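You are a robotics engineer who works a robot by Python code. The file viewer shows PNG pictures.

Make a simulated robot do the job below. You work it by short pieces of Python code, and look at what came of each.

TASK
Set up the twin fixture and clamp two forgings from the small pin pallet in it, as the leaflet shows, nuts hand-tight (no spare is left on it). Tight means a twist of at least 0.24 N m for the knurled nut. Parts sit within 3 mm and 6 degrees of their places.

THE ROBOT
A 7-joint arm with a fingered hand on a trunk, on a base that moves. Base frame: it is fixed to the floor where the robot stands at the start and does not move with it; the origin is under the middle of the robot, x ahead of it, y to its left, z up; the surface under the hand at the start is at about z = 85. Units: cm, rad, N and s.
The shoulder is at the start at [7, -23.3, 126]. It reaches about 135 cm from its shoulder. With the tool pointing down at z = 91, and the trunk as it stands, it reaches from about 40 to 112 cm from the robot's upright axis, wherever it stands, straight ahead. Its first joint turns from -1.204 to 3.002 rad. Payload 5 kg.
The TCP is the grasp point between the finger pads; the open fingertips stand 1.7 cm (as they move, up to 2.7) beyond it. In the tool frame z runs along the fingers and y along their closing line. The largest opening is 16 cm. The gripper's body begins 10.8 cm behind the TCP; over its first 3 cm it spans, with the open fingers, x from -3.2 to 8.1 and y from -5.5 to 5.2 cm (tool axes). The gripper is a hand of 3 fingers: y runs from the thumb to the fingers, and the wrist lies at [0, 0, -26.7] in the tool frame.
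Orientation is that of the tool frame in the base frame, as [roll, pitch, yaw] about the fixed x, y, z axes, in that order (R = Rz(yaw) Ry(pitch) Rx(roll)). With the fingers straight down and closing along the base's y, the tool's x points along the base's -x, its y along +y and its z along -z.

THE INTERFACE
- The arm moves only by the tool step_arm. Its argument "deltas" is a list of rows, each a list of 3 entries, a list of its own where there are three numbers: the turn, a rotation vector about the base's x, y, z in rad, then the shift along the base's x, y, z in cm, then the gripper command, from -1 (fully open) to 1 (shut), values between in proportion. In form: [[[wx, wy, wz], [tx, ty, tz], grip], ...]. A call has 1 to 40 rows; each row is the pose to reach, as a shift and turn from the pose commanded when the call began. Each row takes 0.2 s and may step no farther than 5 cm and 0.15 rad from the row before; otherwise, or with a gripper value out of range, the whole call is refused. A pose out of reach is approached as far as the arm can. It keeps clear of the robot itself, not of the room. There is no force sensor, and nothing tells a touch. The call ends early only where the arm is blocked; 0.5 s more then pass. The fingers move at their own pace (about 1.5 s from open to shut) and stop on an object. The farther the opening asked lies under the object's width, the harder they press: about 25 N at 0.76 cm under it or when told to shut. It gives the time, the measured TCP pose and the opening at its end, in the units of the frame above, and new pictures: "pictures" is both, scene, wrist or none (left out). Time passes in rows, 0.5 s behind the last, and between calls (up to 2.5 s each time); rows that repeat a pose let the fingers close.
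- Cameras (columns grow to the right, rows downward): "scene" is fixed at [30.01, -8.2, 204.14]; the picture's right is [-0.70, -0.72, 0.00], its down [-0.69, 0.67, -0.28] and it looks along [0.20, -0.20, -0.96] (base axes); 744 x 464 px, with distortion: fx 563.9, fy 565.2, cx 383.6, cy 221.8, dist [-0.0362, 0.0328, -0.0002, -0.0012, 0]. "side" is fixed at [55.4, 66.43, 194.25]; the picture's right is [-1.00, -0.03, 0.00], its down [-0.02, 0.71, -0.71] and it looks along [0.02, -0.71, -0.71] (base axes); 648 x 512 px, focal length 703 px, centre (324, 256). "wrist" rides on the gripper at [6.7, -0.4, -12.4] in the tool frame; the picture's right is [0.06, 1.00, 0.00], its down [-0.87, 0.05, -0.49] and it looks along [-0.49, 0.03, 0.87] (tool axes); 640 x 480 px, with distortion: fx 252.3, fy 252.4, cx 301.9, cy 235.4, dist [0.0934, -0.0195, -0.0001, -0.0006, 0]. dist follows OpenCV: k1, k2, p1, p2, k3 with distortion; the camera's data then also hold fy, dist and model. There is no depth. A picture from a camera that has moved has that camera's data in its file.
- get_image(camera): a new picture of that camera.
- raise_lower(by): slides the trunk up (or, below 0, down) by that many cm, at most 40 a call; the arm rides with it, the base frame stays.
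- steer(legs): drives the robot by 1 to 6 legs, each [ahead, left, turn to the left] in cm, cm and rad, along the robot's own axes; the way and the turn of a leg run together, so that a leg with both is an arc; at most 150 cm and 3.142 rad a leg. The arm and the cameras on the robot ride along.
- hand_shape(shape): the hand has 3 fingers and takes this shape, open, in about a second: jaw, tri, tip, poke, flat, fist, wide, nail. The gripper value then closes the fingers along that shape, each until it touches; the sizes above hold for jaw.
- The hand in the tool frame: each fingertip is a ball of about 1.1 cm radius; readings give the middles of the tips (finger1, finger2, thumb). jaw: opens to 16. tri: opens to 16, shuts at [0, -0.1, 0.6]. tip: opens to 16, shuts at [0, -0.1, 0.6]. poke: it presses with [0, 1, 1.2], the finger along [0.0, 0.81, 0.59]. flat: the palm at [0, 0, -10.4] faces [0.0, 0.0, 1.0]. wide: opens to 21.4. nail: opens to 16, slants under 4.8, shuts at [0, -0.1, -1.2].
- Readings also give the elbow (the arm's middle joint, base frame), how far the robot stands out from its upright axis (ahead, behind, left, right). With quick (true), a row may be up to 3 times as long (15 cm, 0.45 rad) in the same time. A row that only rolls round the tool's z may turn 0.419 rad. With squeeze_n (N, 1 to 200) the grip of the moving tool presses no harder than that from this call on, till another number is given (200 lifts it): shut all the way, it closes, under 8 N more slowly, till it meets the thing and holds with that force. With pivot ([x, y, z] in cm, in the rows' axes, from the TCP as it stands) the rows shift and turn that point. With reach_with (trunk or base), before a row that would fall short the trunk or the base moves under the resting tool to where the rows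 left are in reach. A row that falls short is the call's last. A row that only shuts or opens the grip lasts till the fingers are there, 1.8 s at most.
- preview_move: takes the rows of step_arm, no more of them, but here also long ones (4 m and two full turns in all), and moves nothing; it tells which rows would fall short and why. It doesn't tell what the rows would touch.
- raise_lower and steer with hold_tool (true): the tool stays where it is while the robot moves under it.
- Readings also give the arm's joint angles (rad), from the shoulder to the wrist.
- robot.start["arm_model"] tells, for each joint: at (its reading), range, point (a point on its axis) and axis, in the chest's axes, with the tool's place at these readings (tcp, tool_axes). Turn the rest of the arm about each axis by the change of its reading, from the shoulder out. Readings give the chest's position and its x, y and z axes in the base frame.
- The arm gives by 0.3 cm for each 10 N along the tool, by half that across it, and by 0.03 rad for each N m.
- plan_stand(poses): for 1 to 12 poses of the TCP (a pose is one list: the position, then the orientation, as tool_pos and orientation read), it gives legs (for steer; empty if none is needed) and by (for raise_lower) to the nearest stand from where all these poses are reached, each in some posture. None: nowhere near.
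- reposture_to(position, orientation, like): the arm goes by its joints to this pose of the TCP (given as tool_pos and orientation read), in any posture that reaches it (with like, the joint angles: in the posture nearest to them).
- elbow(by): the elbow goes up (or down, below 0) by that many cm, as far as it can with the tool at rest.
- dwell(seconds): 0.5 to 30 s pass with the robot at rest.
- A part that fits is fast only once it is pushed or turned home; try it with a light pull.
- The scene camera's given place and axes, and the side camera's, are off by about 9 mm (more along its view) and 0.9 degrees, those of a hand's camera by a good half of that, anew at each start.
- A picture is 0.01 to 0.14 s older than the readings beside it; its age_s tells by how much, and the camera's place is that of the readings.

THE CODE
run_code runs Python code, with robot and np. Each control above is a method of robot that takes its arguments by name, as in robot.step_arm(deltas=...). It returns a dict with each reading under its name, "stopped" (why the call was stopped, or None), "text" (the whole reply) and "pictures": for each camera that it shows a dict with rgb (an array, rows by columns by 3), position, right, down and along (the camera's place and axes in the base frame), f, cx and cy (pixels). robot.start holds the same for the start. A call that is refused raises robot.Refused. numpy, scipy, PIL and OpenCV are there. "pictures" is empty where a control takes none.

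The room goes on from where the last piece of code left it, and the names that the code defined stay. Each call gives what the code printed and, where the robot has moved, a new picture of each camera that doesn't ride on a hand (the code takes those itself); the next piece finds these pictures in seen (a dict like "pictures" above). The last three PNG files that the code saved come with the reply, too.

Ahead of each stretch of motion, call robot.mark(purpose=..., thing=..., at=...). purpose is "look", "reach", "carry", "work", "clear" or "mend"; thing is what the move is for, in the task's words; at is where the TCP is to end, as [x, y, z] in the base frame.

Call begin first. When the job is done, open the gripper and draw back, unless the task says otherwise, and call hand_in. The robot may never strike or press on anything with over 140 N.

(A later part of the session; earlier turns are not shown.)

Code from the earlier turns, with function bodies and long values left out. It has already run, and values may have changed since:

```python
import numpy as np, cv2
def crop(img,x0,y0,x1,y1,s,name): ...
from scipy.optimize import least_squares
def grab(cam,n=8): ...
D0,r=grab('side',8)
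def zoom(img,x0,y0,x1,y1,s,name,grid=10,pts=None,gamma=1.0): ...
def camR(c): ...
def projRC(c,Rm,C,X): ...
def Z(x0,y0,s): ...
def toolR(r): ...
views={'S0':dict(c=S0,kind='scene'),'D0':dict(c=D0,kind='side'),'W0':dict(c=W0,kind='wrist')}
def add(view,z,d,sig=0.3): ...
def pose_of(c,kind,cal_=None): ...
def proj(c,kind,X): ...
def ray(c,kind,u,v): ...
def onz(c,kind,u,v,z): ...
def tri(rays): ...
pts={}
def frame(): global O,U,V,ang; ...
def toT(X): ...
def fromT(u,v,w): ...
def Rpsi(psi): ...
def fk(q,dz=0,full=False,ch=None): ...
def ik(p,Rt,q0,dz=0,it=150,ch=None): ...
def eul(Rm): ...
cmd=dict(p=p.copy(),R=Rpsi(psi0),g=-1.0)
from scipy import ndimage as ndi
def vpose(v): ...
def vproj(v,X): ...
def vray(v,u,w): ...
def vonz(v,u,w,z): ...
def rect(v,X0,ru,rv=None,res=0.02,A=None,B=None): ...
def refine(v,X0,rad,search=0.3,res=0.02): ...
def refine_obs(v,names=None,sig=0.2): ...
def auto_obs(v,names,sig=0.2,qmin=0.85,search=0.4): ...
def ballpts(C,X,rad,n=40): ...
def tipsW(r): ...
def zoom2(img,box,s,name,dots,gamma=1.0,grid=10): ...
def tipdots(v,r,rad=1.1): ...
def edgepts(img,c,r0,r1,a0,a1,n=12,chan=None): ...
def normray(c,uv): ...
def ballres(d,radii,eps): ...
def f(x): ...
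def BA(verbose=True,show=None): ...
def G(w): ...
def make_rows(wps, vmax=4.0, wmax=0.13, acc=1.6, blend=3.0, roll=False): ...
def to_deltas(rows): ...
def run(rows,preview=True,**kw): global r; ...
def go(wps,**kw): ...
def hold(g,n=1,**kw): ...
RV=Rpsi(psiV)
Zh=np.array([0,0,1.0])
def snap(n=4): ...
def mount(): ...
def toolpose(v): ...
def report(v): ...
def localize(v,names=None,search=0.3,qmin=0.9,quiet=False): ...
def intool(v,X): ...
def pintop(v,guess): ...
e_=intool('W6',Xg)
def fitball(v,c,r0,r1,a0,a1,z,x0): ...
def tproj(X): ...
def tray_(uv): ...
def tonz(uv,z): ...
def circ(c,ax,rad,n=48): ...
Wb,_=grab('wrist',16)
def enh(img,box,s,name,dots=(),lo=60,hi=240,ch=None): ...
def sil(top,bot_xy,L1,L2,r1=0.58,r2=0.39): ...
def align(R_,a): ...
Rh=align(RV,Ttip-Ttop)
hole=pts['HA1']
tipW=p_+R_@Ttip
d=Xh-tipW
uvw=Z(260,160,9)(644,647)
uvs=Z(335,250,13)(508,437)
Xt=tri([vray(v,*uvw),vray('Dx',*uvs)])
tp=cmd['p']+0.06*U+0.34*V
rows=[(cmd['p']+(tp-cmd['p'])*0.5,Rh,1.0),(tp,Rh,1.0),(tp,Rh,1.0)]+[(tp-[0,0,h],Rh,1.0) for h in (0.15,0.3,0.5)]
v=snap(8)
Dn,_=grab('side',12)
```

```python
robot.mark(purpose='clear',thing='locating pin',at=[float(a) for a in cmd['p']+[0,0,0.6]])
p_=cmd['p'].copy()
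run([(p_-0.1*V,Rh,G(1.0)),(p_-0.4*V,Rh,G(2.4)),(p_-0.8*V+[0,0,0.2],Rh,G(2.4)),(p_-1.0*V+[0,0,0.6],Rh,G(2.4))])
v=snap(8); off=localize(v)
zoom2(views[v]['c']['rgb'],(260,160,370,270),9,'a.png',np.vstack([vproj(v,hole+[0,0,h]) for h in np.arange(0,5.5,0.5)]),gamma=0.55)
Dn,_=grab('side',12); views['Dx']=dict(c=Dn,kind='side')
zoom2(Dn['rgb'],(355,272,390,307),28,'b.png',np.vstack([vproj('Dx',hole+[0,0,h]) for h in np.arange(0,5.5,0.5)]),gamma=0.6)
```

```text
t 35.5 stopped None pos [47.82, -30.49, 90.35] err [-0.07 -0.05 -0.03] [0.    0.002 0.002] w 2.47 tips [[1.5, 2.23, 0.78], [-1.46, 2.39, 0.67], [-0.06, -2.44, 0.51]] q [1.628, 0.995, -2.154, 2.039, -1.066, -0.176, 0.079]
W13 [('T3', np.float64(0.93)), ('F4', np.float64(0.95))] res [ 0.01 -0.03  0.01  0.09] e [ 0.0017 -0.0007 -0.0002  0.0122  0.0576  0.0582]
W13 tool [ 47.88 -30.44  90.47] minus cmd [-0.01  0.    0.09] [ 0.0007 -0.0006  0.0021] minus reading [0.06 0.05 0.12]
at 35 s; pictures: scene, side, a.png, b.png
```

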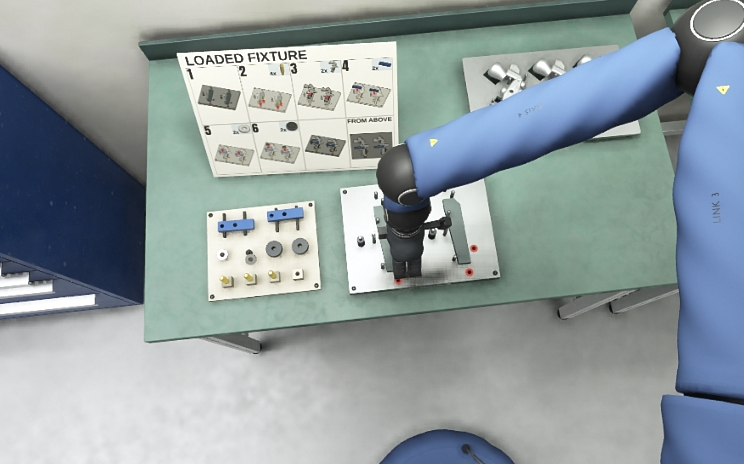

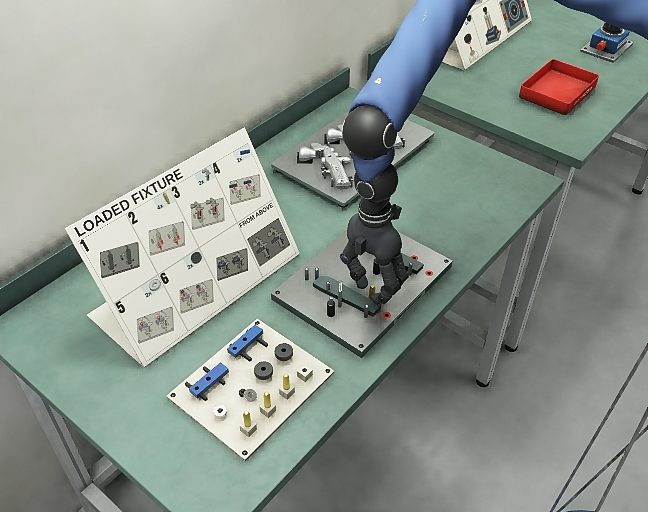

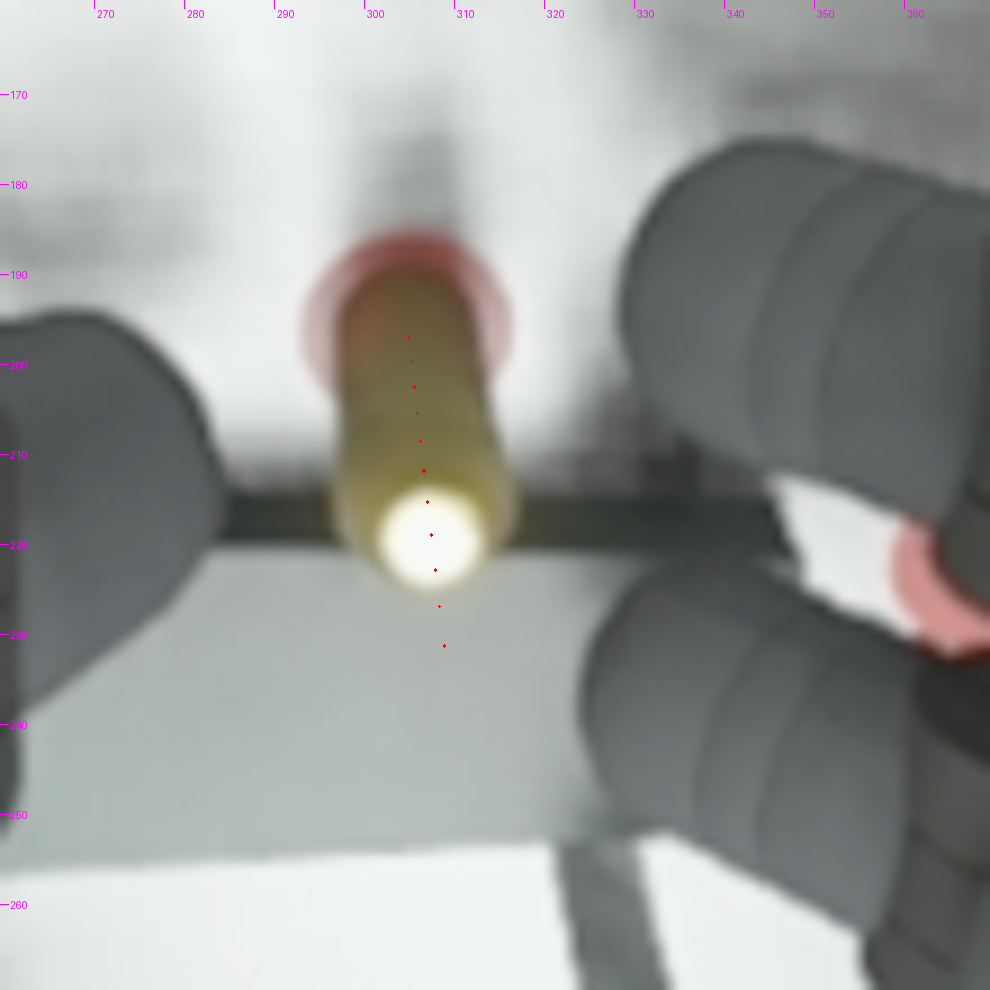

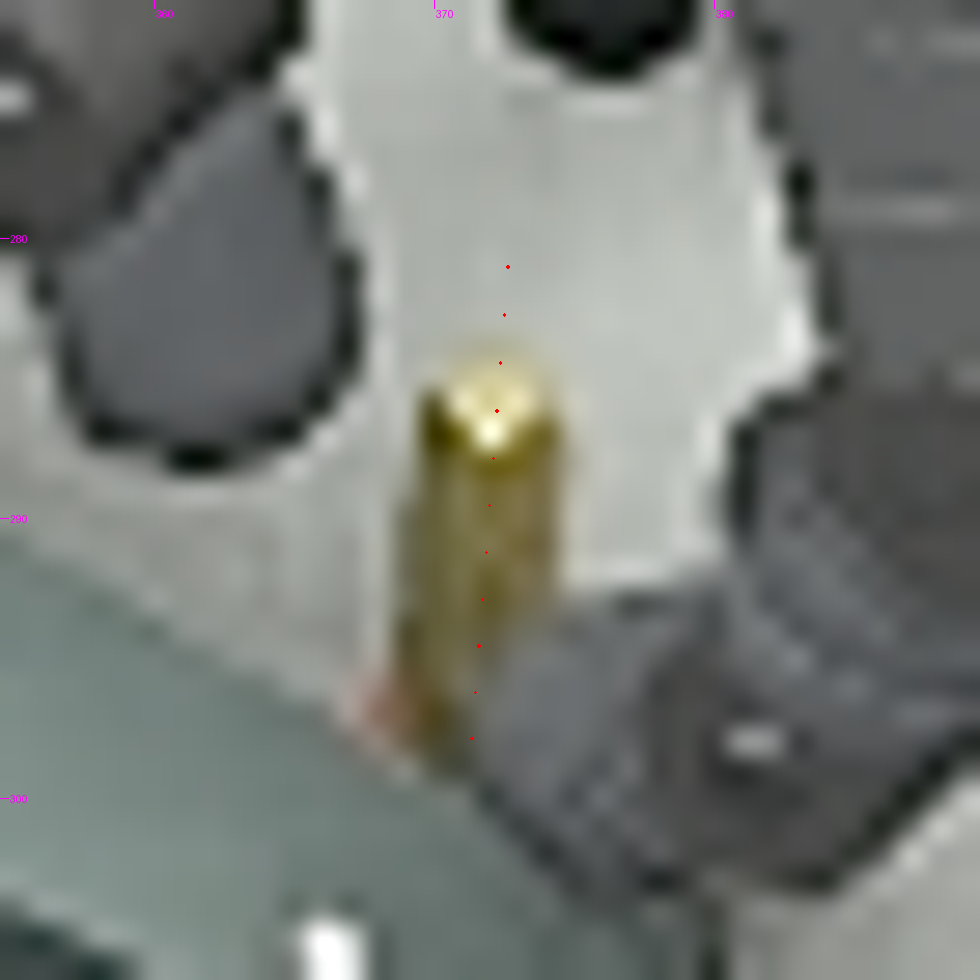

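```python
def disc(img,c,rad,ch=2,sign=-1,dr=2.5,a0=0,a1=350,n=36,fixr=None,g=None):
    g=img[:,:,ch].astype(float) if g is None else g; c=np.array(c,float)
    for it in range(3):
        E=[];Wt=[]
        for a in np.radians(np.linspace(a0,a1,n)):
            t=np.arange(rad-dr,rad+dr,0.1); pr=ndi.map_coordinates(g,[c[1]+t*np.sin(a),c[0]+t*np.cos(a)],order=3,prefilter=True) if False else cv2.remap(g.astype(np.float32),(c[0]+t*np.cos(a)).astype(np.float32)[None],(c[1]+t*np.sin(a)).astype(np.float32)[None],cv2.INTER_CUBIC)[0]
            d=sign*ndi.gaussian_filter1d(pr.astype(float),4,order=1,mode='nearest'); i=d.argmax(); E.append((c[0]+t[i]*np.cos(a),c[1]+t[i]*np.sin(a))); Wt.append(max(d[i],0))
        E=np.array(E);Wt=np.array(Wt); Wt=np.minimum(Wt/np.median(Wt+1e-6),1)
        s=least_squares(lambda x:Wt*(np.linalg.norm(E-x[:2],axis=1)-(fixr or x[2])),[*c,rad],loss='cauchy',f_scale=0.25); c=s.x[:2]; rad=fixr or s.x[2]
    return c,rad
print(disc(views['W6']['c']['rgb'],(304,212),5.5),disc(views['W13']['c']['rgb'],(307,219),5.5))
PIN_T=np.array([0.80,0.12,0]); OFFT=np.array([0.02,0.02,0.08])
def to_pin(k,first=None):
    tp=pts[k]-RV@PIN_T; tp[2]=90.72; tp=tp-OFFT
    robot.mark(purpose='reach',thing='locating pin',at=[float(a) for a in tp])
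    zt=O[2]+9.3; p_=cmd['p']
    wp=(first or [])+[(np.r_[p_[:2],zt],RV,G(2.6)),(np.r_[tp[:2],zt-1.0],RV,G(2.6)),(tp,RV,G(2.4))]
    go(wp,vmax=3.8,acc=1.4,blend=2.2)
def meas_pin(k):
    global v,off,e_
    v=snap(6); off=localize(v)
    c,rad=disc(views[v]['c']['rgb'],vproj(v,pts[k])[0],5.5)
    X=vonz(v,*c,pts[k][2]); Xg=X-[0,0,1.25]; e_=intool(v,Xg); print('top',c,rad,'vs map',toT(X)-toT(pts[k]),'in tool',e_)
    zoom2(views[v]['c']['rgb'],(260,160,360,250),7,'a.png',[c],gamma=0.8)
to_pin('p3'); meas_pin('p3')
```

```text
(array([303.21712619, 211.08224165]), np.float64(5.284529244802102)) (array([307.34988251, 219.37188724]), np.float64(5.084201277760047))
t 39.2 stopped None pos [64.27, -7.3, 90.61] err [-0.04  0.01 -0.03] [0.001 0.003 0.   ] w 2.43 tips [[1.46, 2.16, 0.67], [-1.51, 2.32, 0.5], [-0.06, -2.44, 0.51]] q [1.559, 0.494, -2.03, 1.674, -1.112, -0.059, 0.269]
W14 [('T3', np.float64(0.98)), ('T4', np.float64(0.96)), ('s2a', np.float64(0.99)), ('s2b', np.float64(0.98))] res [ 0.06 -0.05  0.01  0.04 -0.01  0.01  0.    0.04] e [-0.0003 -0.0028  0.0003 -0.1519  0.0375  0.1058]
W14 tool [64.36 -7.32 90.7 ] minus cmd [ 0.06 -0.01  0.06] [0.0009 0.0036 0.0022] minus reading [ 0.09 -0.02  0.09]
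top [308.18627223 210.67074881] 5.103761931373099 vs map [0.00471649 0.00966456 0.        ] in tool [0.80211851 0.16085217 0.55121915]
at 39 s; pictures: scene, side, a.png
```

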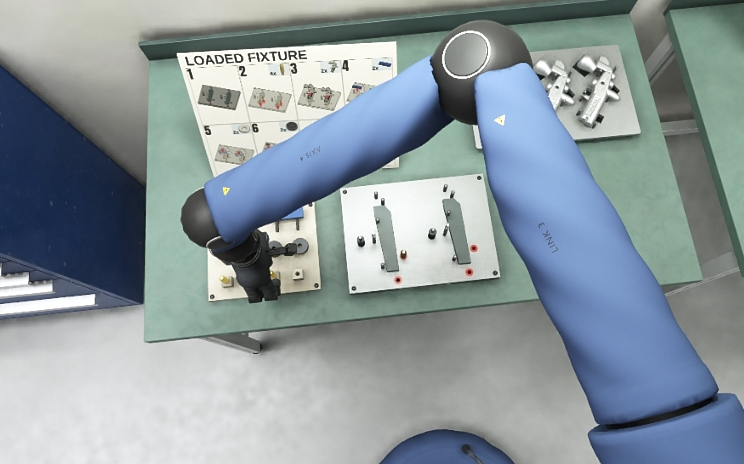

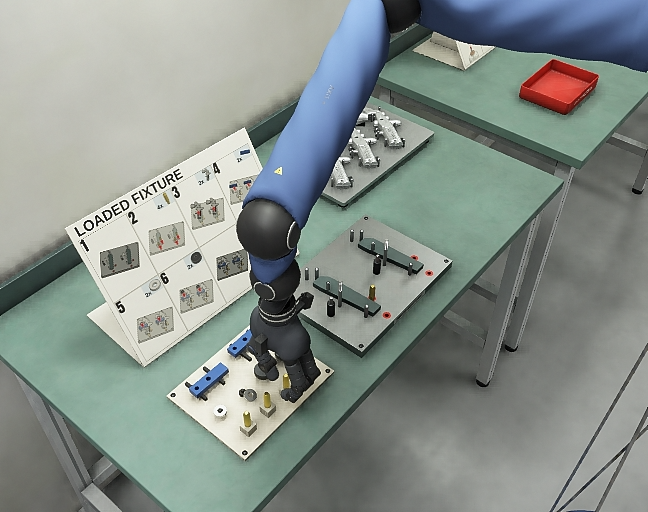

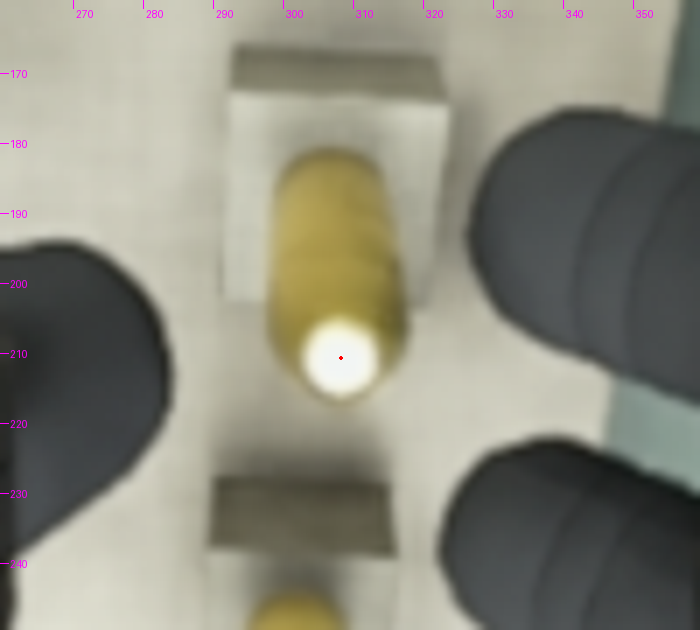

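```python
PIN_T=np.array([0.82,0.09,0])
def pinch_lift(hole):
    global v,off,ztop
    ztop=e_[2]-1.25
    tp=cmd['p']+RV@np.array([e_[0]-PIN_T[0],e_[1]-PIN_T[1],0])
    run([(tp,RV,G(1.5)),(tp,RV,1.0)],squeeze_n=8)
    robot.mark(purpose='carry',thing='locating pin',at=[float(a) for a in hole+[0,0,3.0]])
    go([(cmd['p']+[0,0,4.6],RV,1.0)],vmax=1.6,acc=0.6)
    v=snap(12); off=localize(v)
    enh(views[v]['c']['rgb'],(285,165,330,230),16,'a.png',lo=30,hi=230)
pinch_lift(pts['HA2'])
img=views[v]['c']['rgb']; print(disc(img,(308,212),5.3),ztop)
```

```text
t 41.3 stopped None pos [64.26, -7.31, 90.6] err [-0.   -0.06 -0.04] [0.001 0.003 0.   ] w 0.18 tips [[1.5, 1.29, 0.69], [-1.58, 0.79, 0.43], [0.0, -1.3, 0.54]] q [1.559, 0.494, -2.03, 1.674, -1.112, -0.059, 0.269]
t 42.9 stopped None pos [64.2, -7.28, 95.3] err [-0.06 -0.03  0.06] [0.    0.002 0.   ] w 0.12 tips [[1.56, 1.36, 0.67], [-1.44, 0.61, 0.45], [0.0, -1.18, 0.42]] q [1.607, 0.513, -1.998, 1.721, -1.162, -0.03, 0.293]
code23:9: RuntimeWarning: Mean of empty slice.
  if views[v]['c']['rgb'][int(uv[1])-14:int(uv[1])+15,int(uv[0])-14:int(uv[0])+15].mean()<60: continue
numpy/_core/_methods.py:144: RuntimeWarning: invalid value encountered in scalar divide
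  ret = ret.dtype.type(ret / rcount)
W15 [('T3', np.float64(0.99)), ('T4', np.float64(0.98)), ('s2a', np.float64(0.99)), ('s2b', np.float64(0.99))] res [ 0.02 -0.03 -0.02 -0.05 -0.02  0.01 -0.01  0.08] e [0.0001 0.0003 0.0017 0.0462 0.0143 0.0215]
W15 tool [64.3  -7.34 95.33] minus cmd [ 0.04 -0.09  0.09] [0.0026 0.0028 0.0026] minus reading [ 0.1  -0.06  0.03]
(array([310.98342826, 210.86131915]), np.float64(5.447542629216785)) -0.6987808525504898
at 43 s; pictures: scene, side, a.png
```

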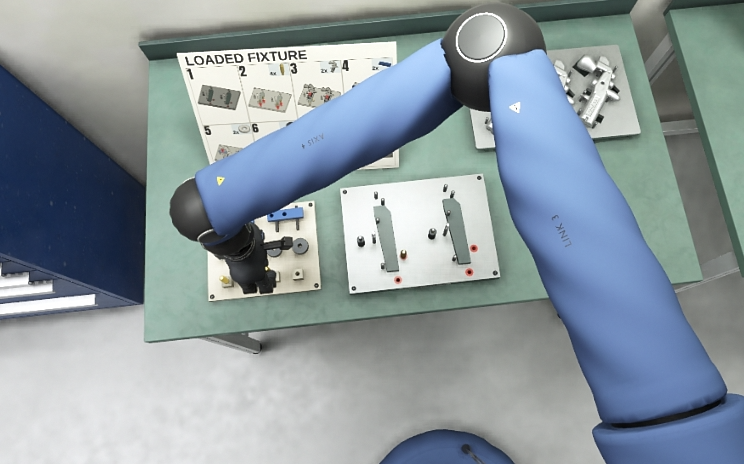

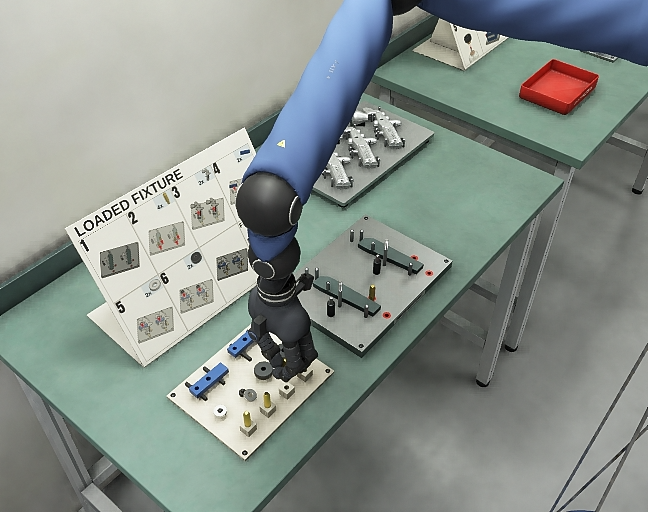

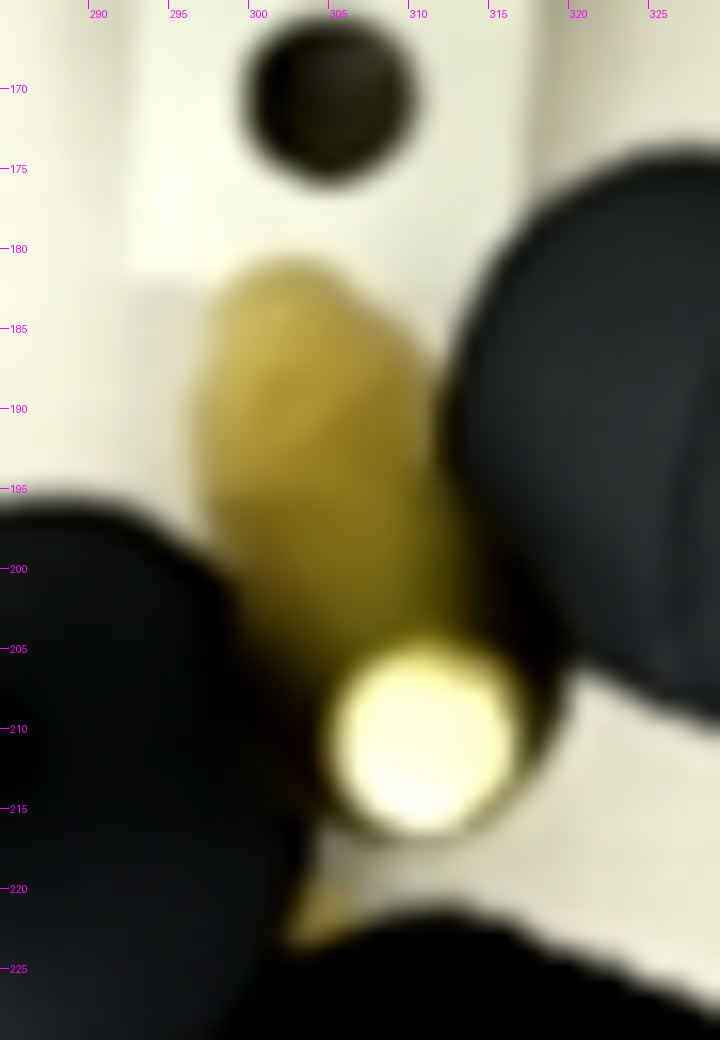

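```python
from skimage import measure
```

```text
Traceback (most recent call last):
  File "code42", line 2, in <module>
    from skimage import measure
ModuleNotFoundError: No module named 'skimage'
at 43 s; pictures: none, as the robot has not moved
```

```python
def sdist(poly,Pn):
    hull=cv2.convexHull(poly.astype(np.float32))[:,0].astype(float); a=hull; b=np.roll(hull,-1,0); d=b-a
    t=np.clip(((Pn[:,None]-a)*d).sum(2)/(d*d).sum(1),0,1); dist=np.linalg.norm(Pn[:,None]-a-t[...,None]*d,axis=2).min(1)
    cr=d[:,0]*(Pn[:,None,1]-a[:,1])-d[:,1]*(Pn[:,None,0]-a[:,0]); ins=(cr>=0).all(1)|(cr<=0).all(1)
    return np.where(ins,-dist,dist)
def pin_edges(img,c,a0,a1,n=24,r0=3,r1=13):
    f=img.astype(float); g=((f[:,:,0]+f[:,:,1])/2-f[:,:,2])/(f.mean(2)+10); E=[]
    g=f[:,:,2]
    for a in np.radians(np.linspace(a0,a1,n)):
        t=np.arange(r0,r1,0.1); pr=cv2.remap(g.astype(np.float32),(c[0]+t*np.cos(a)).astype(np.float32)[None],(c[1]+t*np.sin(a)).astype(np.float32)[None],cv2.INTER_CUBIC)[0]
        d=ndi.gaussian_filter1d(pr.astype(float),4,order=1,mode='nearest'); i=d.argmax()
        if d[i]>1.5: E.append((c[0]+t[i]*np.cos(a),c[1]+t[i]*np.sin(a)))
    return np.array(E)
def pin_model(top,tx,ty,L2,r1,r2,L1=3.63):
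    ax=np.array([tx,ty,1.0]); ax/=np.linalg.norm(ax); C_=lambda h,rr: tproj(circ(top+ax*h,ax,rr,64))
    return np.vstack([C_(0.55,r1),C_(L1,r1)]),np.vstack([C_(L1,r2),C_(L1+L2,r2)]),top+ax*(L1+L2)
def fit_pin(img,ztop,c,a0,a1,free=True,L2=1.5,r1=0.58,r2=0.39,t0=(311,211)):
    ct,_=disc(img,t0,5.3); top=tonz(ct,ztop)[0]; E=pin_edges(img,c,a0,a1)
    def f(x):
        b,s_,_=pin_model(top,*x); w=1 if free else 100
        return np.r_[np.minimum(sdist(b,E),sdist(s_,E))/0.2,(x[2]-L2)/0.5*w,(x[3]-r1)/0.02*w,(x[4]-r2)/0.02*w]
    s=least_squares(f,[0,-0.04,L2,r1,r2],loss='soft_l1',diff_step=None,x_scale=[0.01,0.01,0.1,0.01,0.01],jac=lambda x:np.array([(f(x+np.eye(5)[i]*2e-3)-f(x-np.eye(5)[i]*2e-3))/4e-3 for i in range(5)]).T)
    b,s_,tip=pin_model(top,*s.x); print('fit',s.x.round(3),'sd',np.sqrt(np.diag(np.linalg.inv(s.jac.T@s.jac))).round(3),'rms',np.sqrt((s.fun**2).mean()).round(2),'top',top.round(2),'tip',tip.round(2))
    return top,tip,E,b,s_
Ttop,Ttip,E,b,s_=fit_pin(img,ztop,(304,190),150,325)
enh(img,(285,165,330,230),16,'a.png',np.vstack([b[::2],s_[64::2]]),lo=30,hi=230); enh(img,(285,165,330,230),16,'b.png',E,lo=30,hi=230)
_=fit_pin(Wb['rgb'],-0.99,(306,189),150,310,t0=(310,215))
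```

```text
fit [-0.048 -0.087  1.334  0.555  0.366] sd [0.005 0.003 0.109 0.011 0.013] rms 0.58 top [ 0.8   0.32 -0.7 ] tip [ 0.56 -0.11  4.24]
fit [ 0.024 -0.037  1.511  0.546  0.358] sd [0.006 0.002 0.098 0.012 0.011] rms 1.44 top [ 0.62  0.3  -0.99] tip [0.75 0.11 4.15]
at 43 s; pictures: a.png, b.png
```

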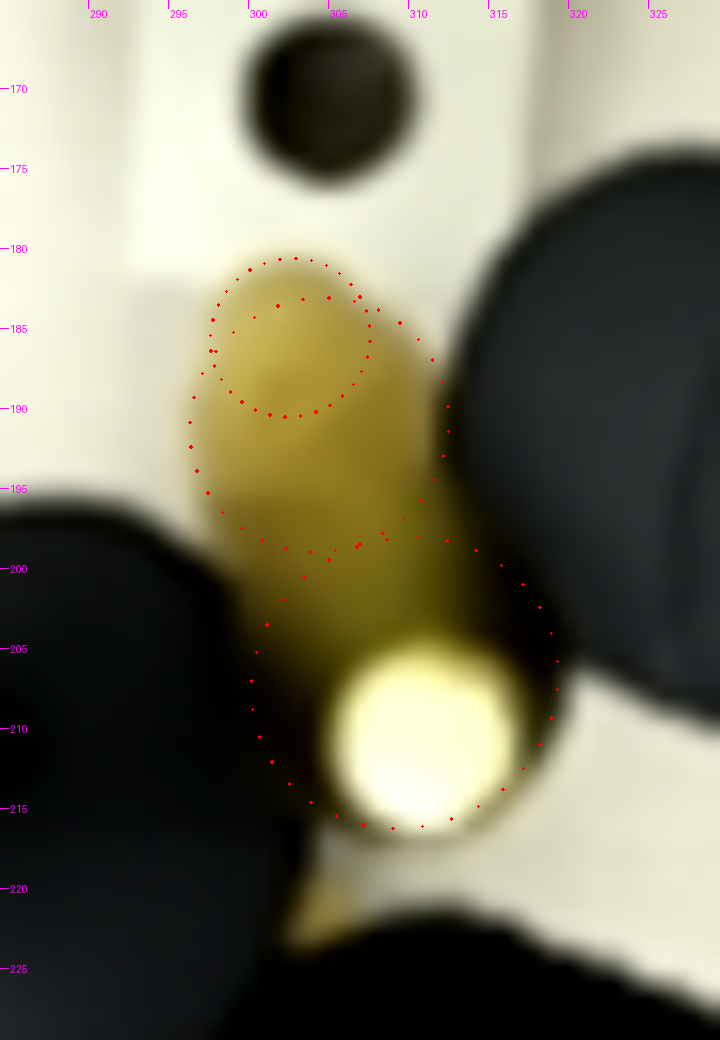

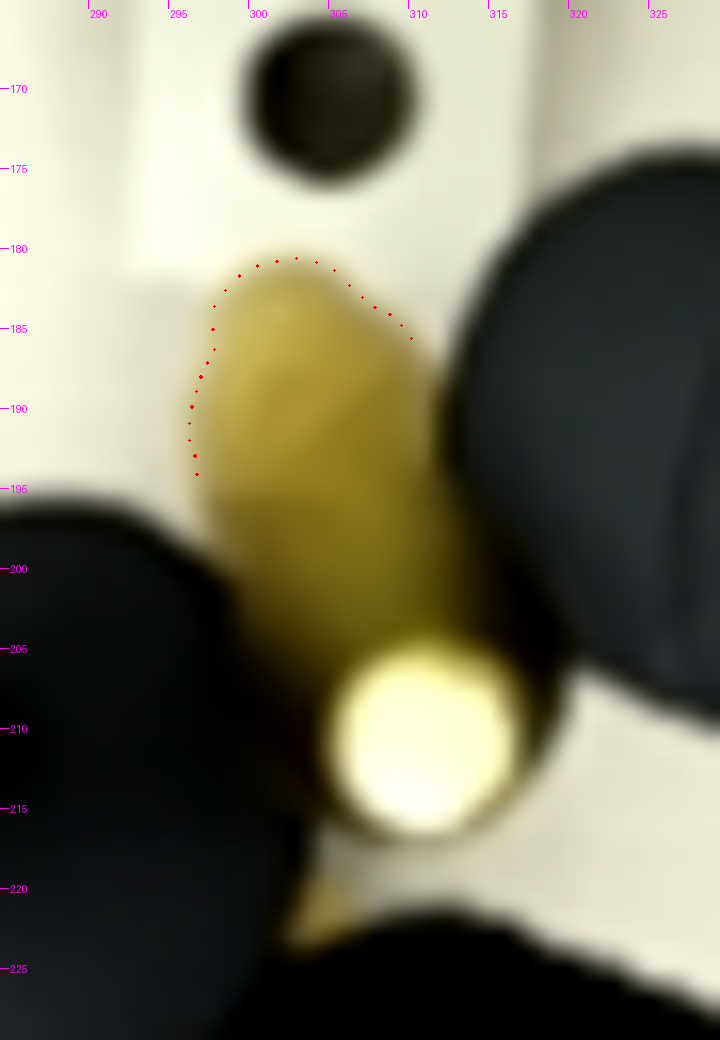

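```python
OFFF=np.array([0.02,-0.02,0.08])
def to_hole(k,h=0.5):
    global Rh,hole,v,off
    hole=pts[k]; Rh=align(RV,Ttip-Ttop); ph=hole+[0,0,h]-Rh@Ttip-OFFF; zt=O[2]+10.0
    go([(np.r_[cmd['p'][:2]+0.1*(ph-cmd['p'])[:2],zt],RV,1.0),(np.r_[ph[:2],zt],Rh,1.0),(ph,Rh,1.0)],vmax=3.5,acc=1.1,blend=2.0)
    v=snap(12); off=localize(v)
def ring(v,guess,a0=150,a1=345):
    f=views[v]['c']['rgb'].astype(float); g=(f[:,:,0]-f[:,:,1])/(f[:,:,0]+f[:,:,1]+10)*300
    return disc(None,guess,11.3,g=g,a0=a0,a1=a1,dr=2.5)
def meas_hole():
    global d,tipW,Ttop,Ttip
    img=views[v]['c']['rgb']; ct,_=disc(img,tproj(Ttop)[0],5.3); dT=tonz(ct,Ttop[2])[0]-Ttop; print('top moved',dT.round(3))
    c,rad=ring(v,vproj(v,hole)[0]); p_,R_=toolpose(v); Xh=vonz(v,*c,hole[2]); tipW=p_+R_@(Ttip+dT)
    print('ring',c,rad,'pred',vproj(v,hole)[0],'hole-tip',(toT(Xh)-toT(tipW)).round(3),'map-tip',(toT(hole)-toT(tipW)).round(3))
    d=Xh-tipW
    ax=(Ttip-Ttop)/np.linalg.norm(Ttip-Ttop)
    enh(img,(280,160,330,230),15,'a.png',np.vstack([tproj(circ(Ttip+dT,ax,0.39,20)),tproj(circ(Ttop+dT+3.67*ax,ax,0.58,30)),[c,ct],vproj(v,circ(Xh,Zh,0.85,30))]),lo=0,hi=200)
Ttip=np.array([0.55,-0.11,4.3])
to_hole('HA2'); meas_hole()
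Dn,_=grab('side',12); views['Dx']=dict(c=Dn,kind='side'); c=vproj('Dx',hole)[0].astype(int)
zoom2(Dn['rgb'],(c[0]-17,c[1]-25,c[0]+18,c[1]+10),28,'b.png',np.vstack([vproj('Dx',hole+[0,0,h]) for h in np.arange(0,5.5,0.5)]),gamma=0.6)
```

```text
t 46.0 stopped None pos [45.4, -25.44, 91.74] err [-0.12 -0.02 -0.06] [0.001 0.001 0.   ] w 0.08 tips [[1.5, 1.26, 0.73], [-1.44, 0.61, 0.45], [0.05, -1.24, 0.45]] q [1.592, 0.913, -2.105, 2.065, -1.136, -0.138, 0.199]
W16 [('T3', np.float64(0.97)), ('F1', np.float64(0.91)), ('F4', np.float64(0.98))] res [ 0.03 -0.1  -0.02  0.01  0.07  0.1 ] e [ 0.0001 -0.0009  0.0005 -0.0424  0.0491  0.0401]
W16 tool [ 45.47 -25.52  91.9 ] minus cmd [-0.05 -0.09  0.1 ] [0.0023 0.     0.0016] minus reading [ 0.07 -0.08  0.16]
top moved [ 0.    -0.042  0.   ]
ring [301.69099646 184.57651126] 10.619375347041192 pred [301.69492076 184.83683007] hole-tip [-0.073 -0.027 -0.514] map-tip [-0.093 -0.029 -0.514]
at 46 s; pictures: scene, side, a.png, b.png
```

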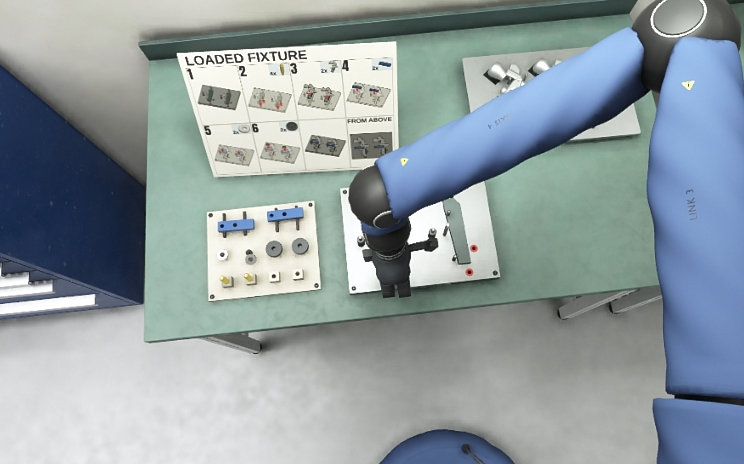

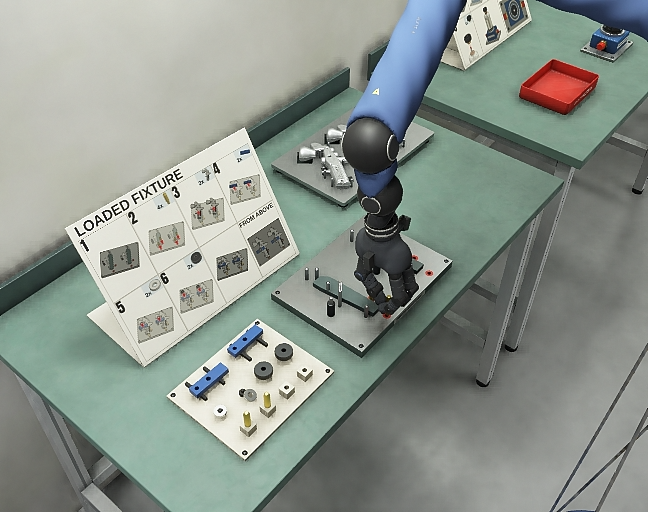

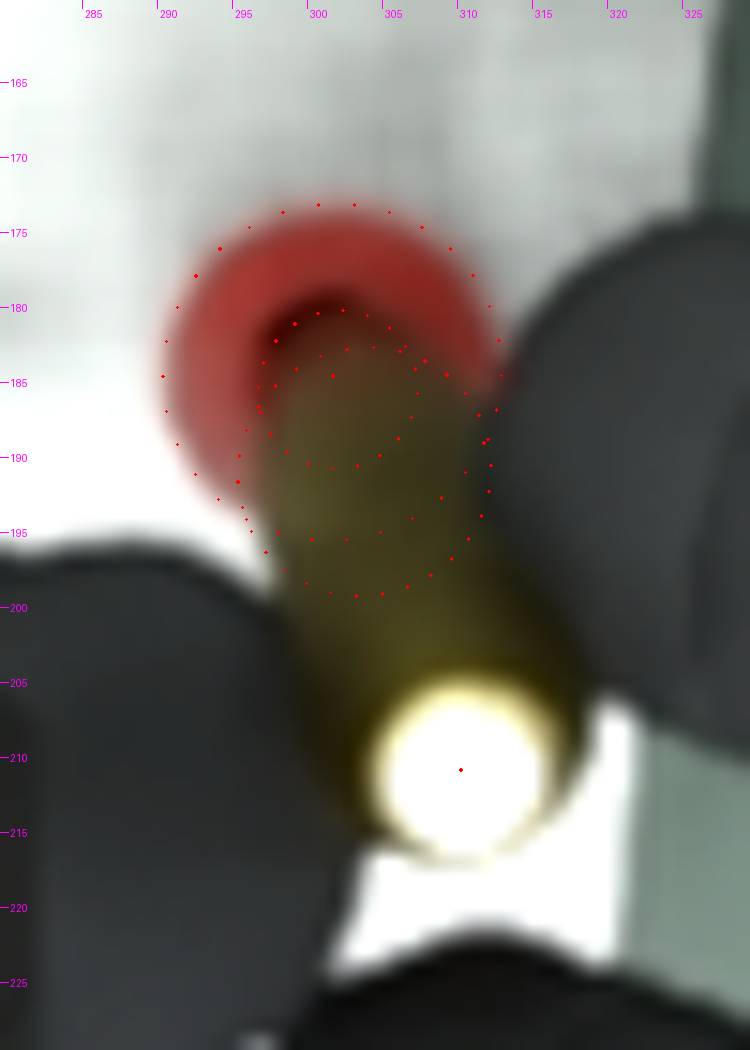

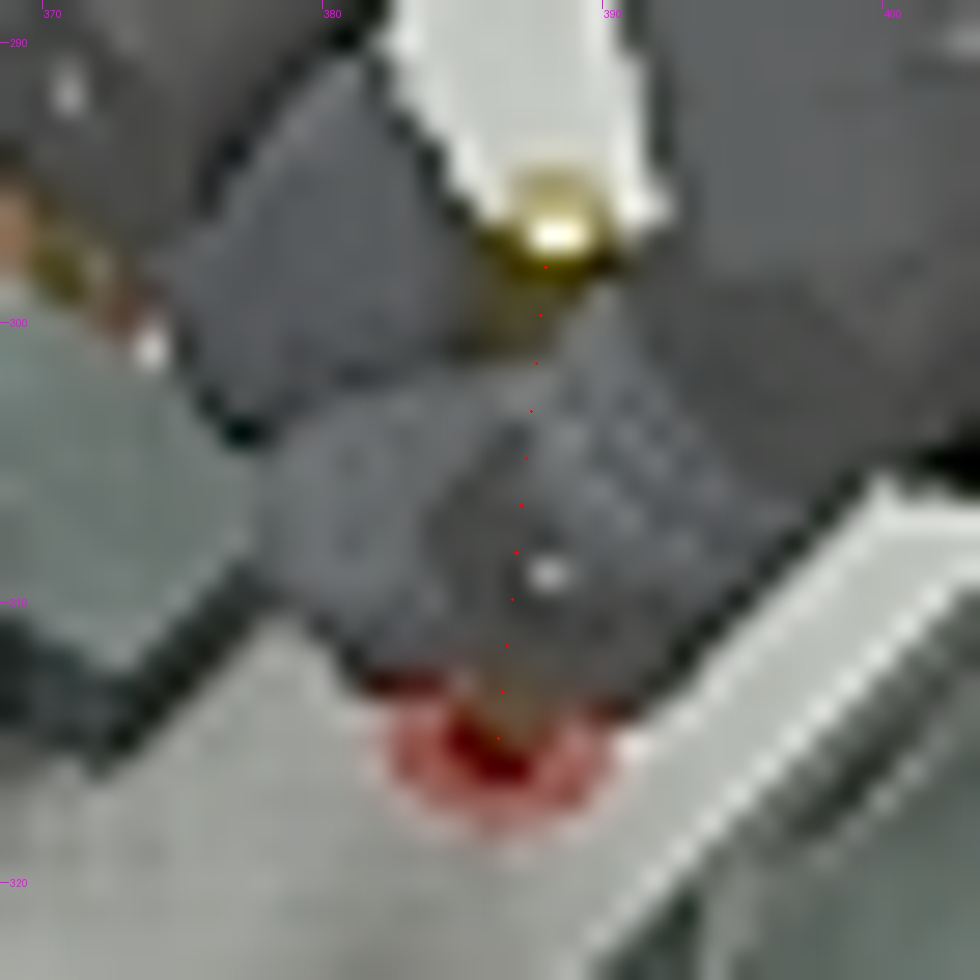

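```python
def insert(du,dv,h0):
    global v,off
    p1_=cmd['p']+du*U+dv*V
    robot.mark(purpose='work',thing='locating pin',at=[float(a) for a in p1_-[0,0,h0+1.0]])
    hs=[0.08,h0-0.25,h0-0.1,h0+0.05,h0+0.2,h0+0.4,h0+0.7,h0+1.0]
    run([(p1_-[0,0,h],Rh,1.0) for h in hs])
    v=snap(6); off=localize(v); img=views[v]['c']['rgb']
    ct,_=disc(img,tproj(Ttop)[0],5.3); print('top moved',(tonz(ct,Ttop[2])[0]-Ttop).round(3))
    zoom2(img,(270,160,350,250),9,'a.png',np.vstack([vproj(v,hole+[0,0,h]) for h in np.arange(0,5.5,0.5)]),gamma=0.55)
insert(-0.07,0.055,0.51)
```

```text
t 47.8 stopped None pos [45.58, -25.43, 90.29] err [-0.02 -0.03 -0.  ] [0.001 0.001 0.002] w 0.07 tips [[1.5, 1.26, 0.73], [-1.44, 0.61, 0.45], [0.05, -1.24, 0.45]] q [1.566, 0.904, -2.107, 2.042, -1.119, -0.148, 0.183]
W17 [('T3', np.float64(0.95)), ('F4', np.float64(0.96))] res [-0.02  0.02  0.07  0.01] e [ 0.0009 -0.0011  0.0002 -0.031   0.0518  0.0341]
W17 tool [ 45.7  -25.44  90.31] minus cmd [ 0.1  -0.04  0.02] [0.0036 0.0011 0.002 ] minus reading [ 0.12 -0.01  0.02]
top moved [-0.027 -0.072  0.   ]
at 48 s; pictures: scene, side, a.png
```

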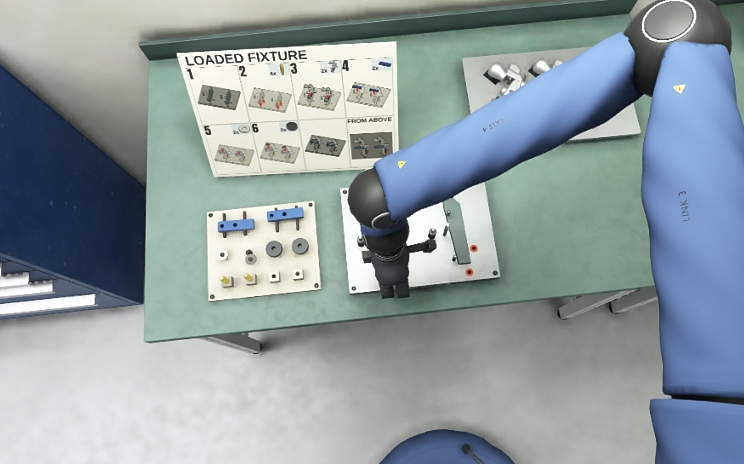

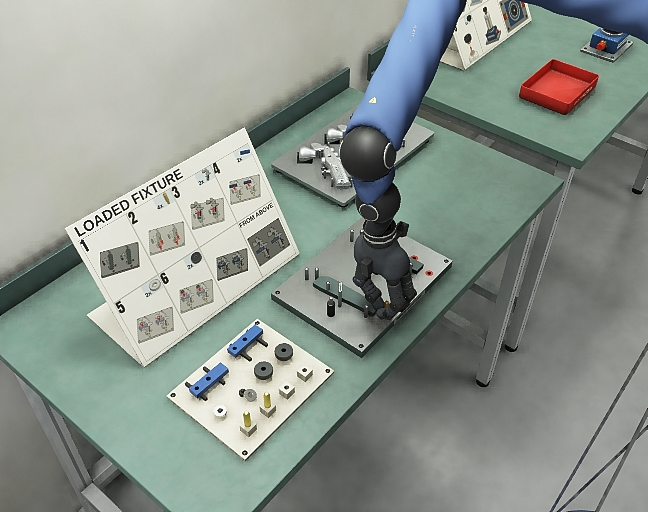

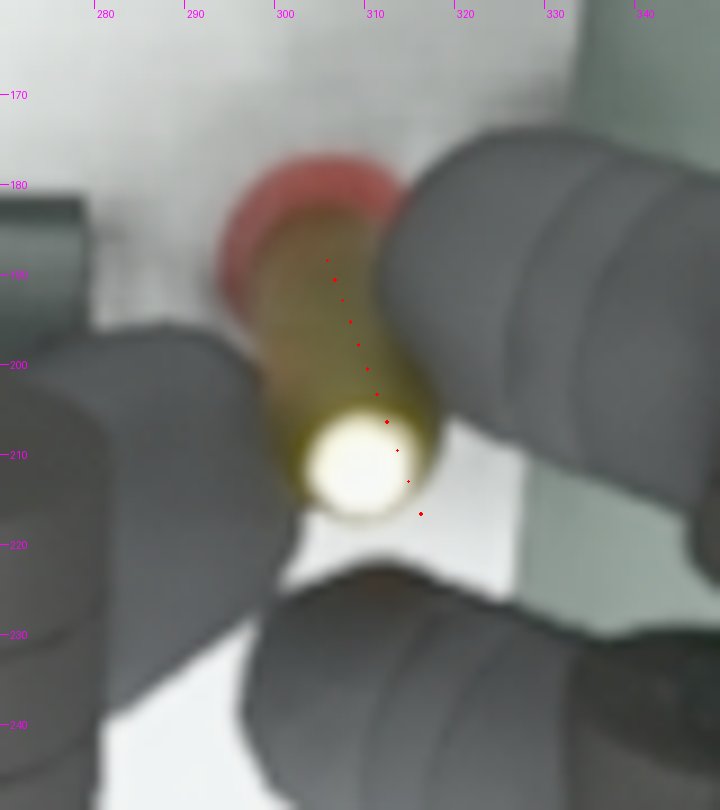

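```python
def seat_release(du,dv,dz):
    p1_=cmd['p']+du*U+dv*V
    rows=[(p1_-[0,0,dz*0.5],Rh,1.0),(p1_-[0,0,dz],Rh,1.0),(p1_-[0,0,dz],Rh,1.0),(p1_-[0,0,dz],Rh,G(2.2))]
    run(rows,preview=False)
seat_release(0.03,-0.14,0.4)
robot.mark(purpose='clear',thing='locating pin',at=[float(a) for a in cmd['p']+[0,0,6]])
to_pin('p2',first=[(cmd['p']+[0,0,2.8],Rh,G(2.3))]); meas_pin('p2')
def pincheck(ks,name='b.png'):
    Dn,_=grab('side',8); views['Dx']=dict(c=Dn,kind='side')
    zoom2(Dn['rgb'],(355,235,445,325),11,name,np.vstack([vproj('Dx',pts[k]+[0,0,3.65]) for k in ks]),gamma=0.8)
pincheck(['HA1','HA2'])
```

```text
t 49.9 stopped None pos [45.54, -25.33, 90.07] err [0.06 0.01 0.18] [ 0.002 -0.004  0.003] w 2.7 tips [[1.54, 2.21, 0.63], [-1.45, 2.06, 0.76], [0.08, -2.46, 0.35]] q [1.562, 0.906, -2.107, 2.046, -1.115, -0.157, 0.187]
t 53.3 stopped None pos [67.5, -3.46, 90.85] err [ 0.11 -0.07  0.21] [0.003 0.001 0.001] w 2.44 tips [[1.54, 2.21, 0.63], [-1.46, 2.18, 0.61], [-0.06, -2.51, 0.48]] q [1.534, 0.415, -2.002, 1.569, -1.124, -0.035, 0.251]
W18 [('T4', np.float64(0.99)), ('s1b', np.float64(0.99)), ('s2a', np.float64(0.99))] res [-0.04  0.07  0.1   0.05 -0.03 -0.06] e [ 0.0004 -0.0004 -0.0006 -0.032   0.0273  0.0493]
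W18 tool [67.43 -3.42 90.75] minus cmd [ 0.04 -0.02  0.11] [0.0035 0.0012 0.0024] minus reading [-0.07  0.04 -0.1 ]
top [307.6638057  210.99430975] 5.099180344083324 vs map [-0.03862151 -0.00499732  0.        ] in tool [0.76077774 0.13671079 0.60615302]
at 53 s; pictures: scene, side, a.png, b.png
```

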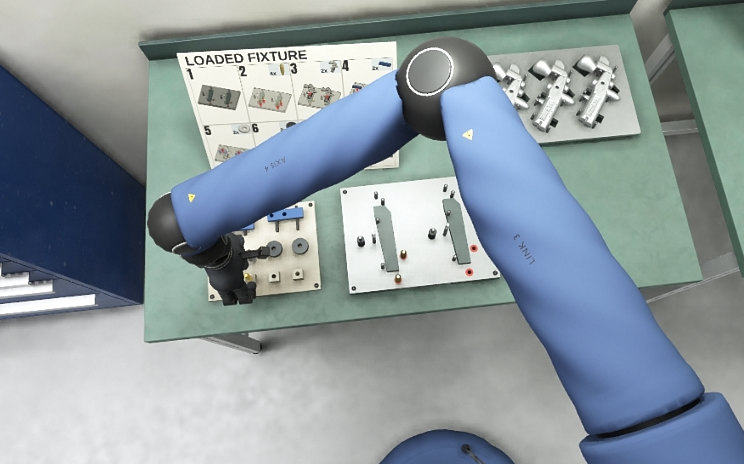

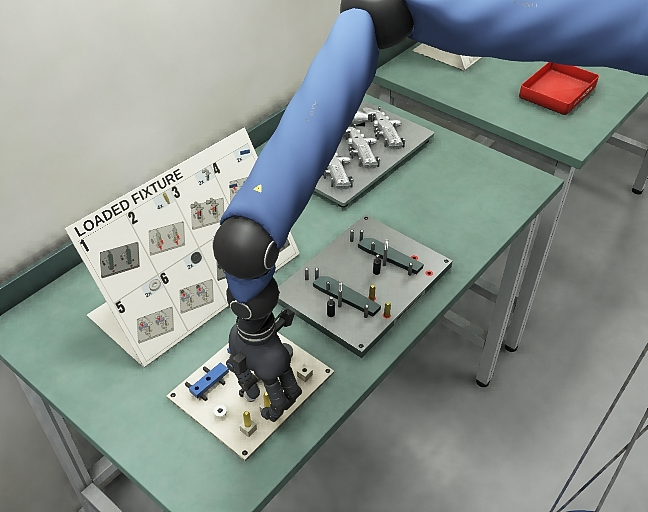

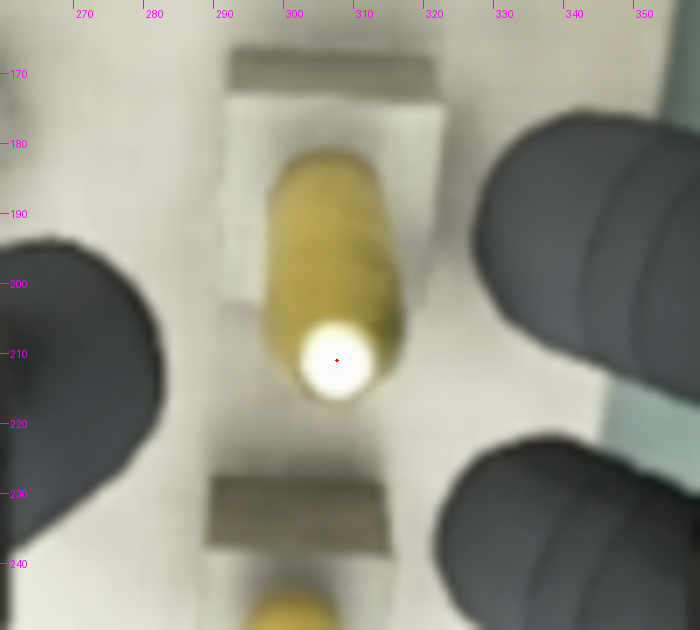

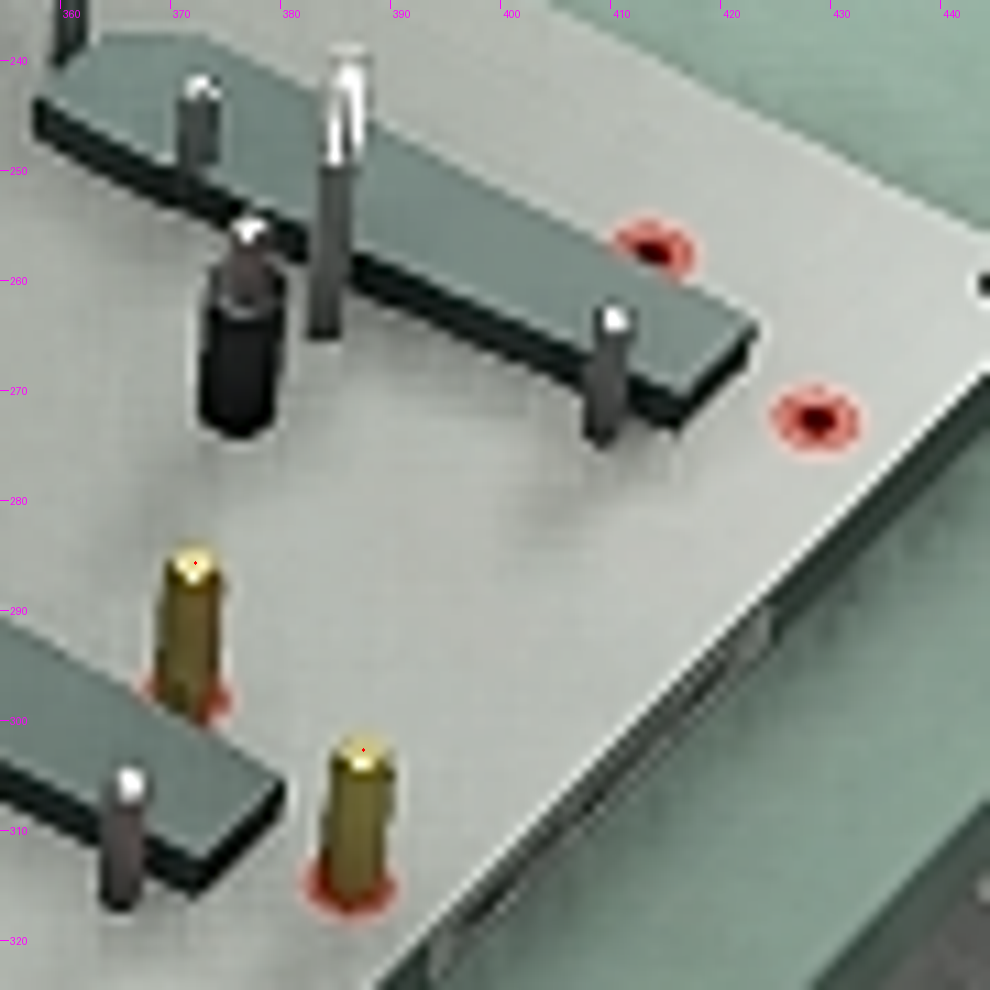

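```python
import warnings; warnings.filterwarnings('ignore')
pinch_lift(pts['HB1']); img=views[v]['c']['rgb']
def fit_pin2(img,ztop,c=(304,190),a0=150,a1=322):
    ct,_=disc(img,(310,212),5.3); top=tonz(ct,ztop)[0]; E=pin_edges(img,c,a0,a1)
    def f(x):
        b,s_,_=pin_model(top,x[0],x[1],1.38,x[2],x[3],3.67)
        return np.r_[np.minimum(sdist(b,E),sdist(s_,E))/0.2,(x[2]-0.555)/0.01,(x[3]-0.366)/0.01]
    s=least_squares(f,[0,-0.04,0.555,0.366],loss='soft_l1',jac=lambda x:np.array([(f(x+np.eye(4)[i]*2e-3)-f(x-np.eye(4)[i]*2e-3))/4e-3 for i in range(4)]).T)
    x=s.x; b,s_,tip=pin_model(top,x[0],x[1],1.38,x[2],x[3],3.67); print('fit',x.round(3),'rms',np.sqrt((s.fun**2).mean()).round(2),'top',top.round(2),'tip',tip.round(2))
    enh(img,(285,165,330,230),16,'a.png',np.vstack([b[::2],s_[64::2]]),lo=30,hi=230)
    return top,tip
Ttop,Ttip=fit_pin2(img,ztop)
```

```text
t 54.8 stopped None pos [67.46, -3.34, 90.68] err [ 0.07 -0.02  0.04] [0.003 0.001 0.001] w 0.18 tips [[1.48, 1.32, 0.76], [-1.53, 0.76, 0.52], [-0.02, -1.27, 0.49]] q [1.534, 0.415, -2.002, 1.569, -1.124, -0.037, 0.251]
t 56.5 stopped None pos [67.42, -3.21, 95.18] err [ 0.03  0.11 -0.06] [0.003 0.001 0.001] w 0.08 tips [[1.48, 1.41, 0.72], [-1.5, 0.48, 0.48], [0.04, -1.19, 0.4]] q [1.581, 0.433, -1.97, 1.613, -1.173, -0.01, 0.274]
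W19 [('s1b', np.float64(0.99)), ('s2a', np.float64(0.99)), ('s2b', np.float64(0.99))] res [ 0.05  0.09  0.   -0.04 -0.02 -0.04] e [-0.0013  0.0003 -0.0001 -0.0515 -0.038   0.0546]
W19 tool [67.46 -3.34 95.34] minus cmd [ 0.07 -0.02  0.1 ] [0.0045 0.0026 0.003 ] minus reading [ 0.04 -0.13  0.16]
fit [-0.038 -0.083  0.551  0.366] rms 0.65 top [ 0.8   0.32 -0.64] tip [ 0.61 -0.1   4.39]
at 57 s; pictures: scene, side, a.png
```

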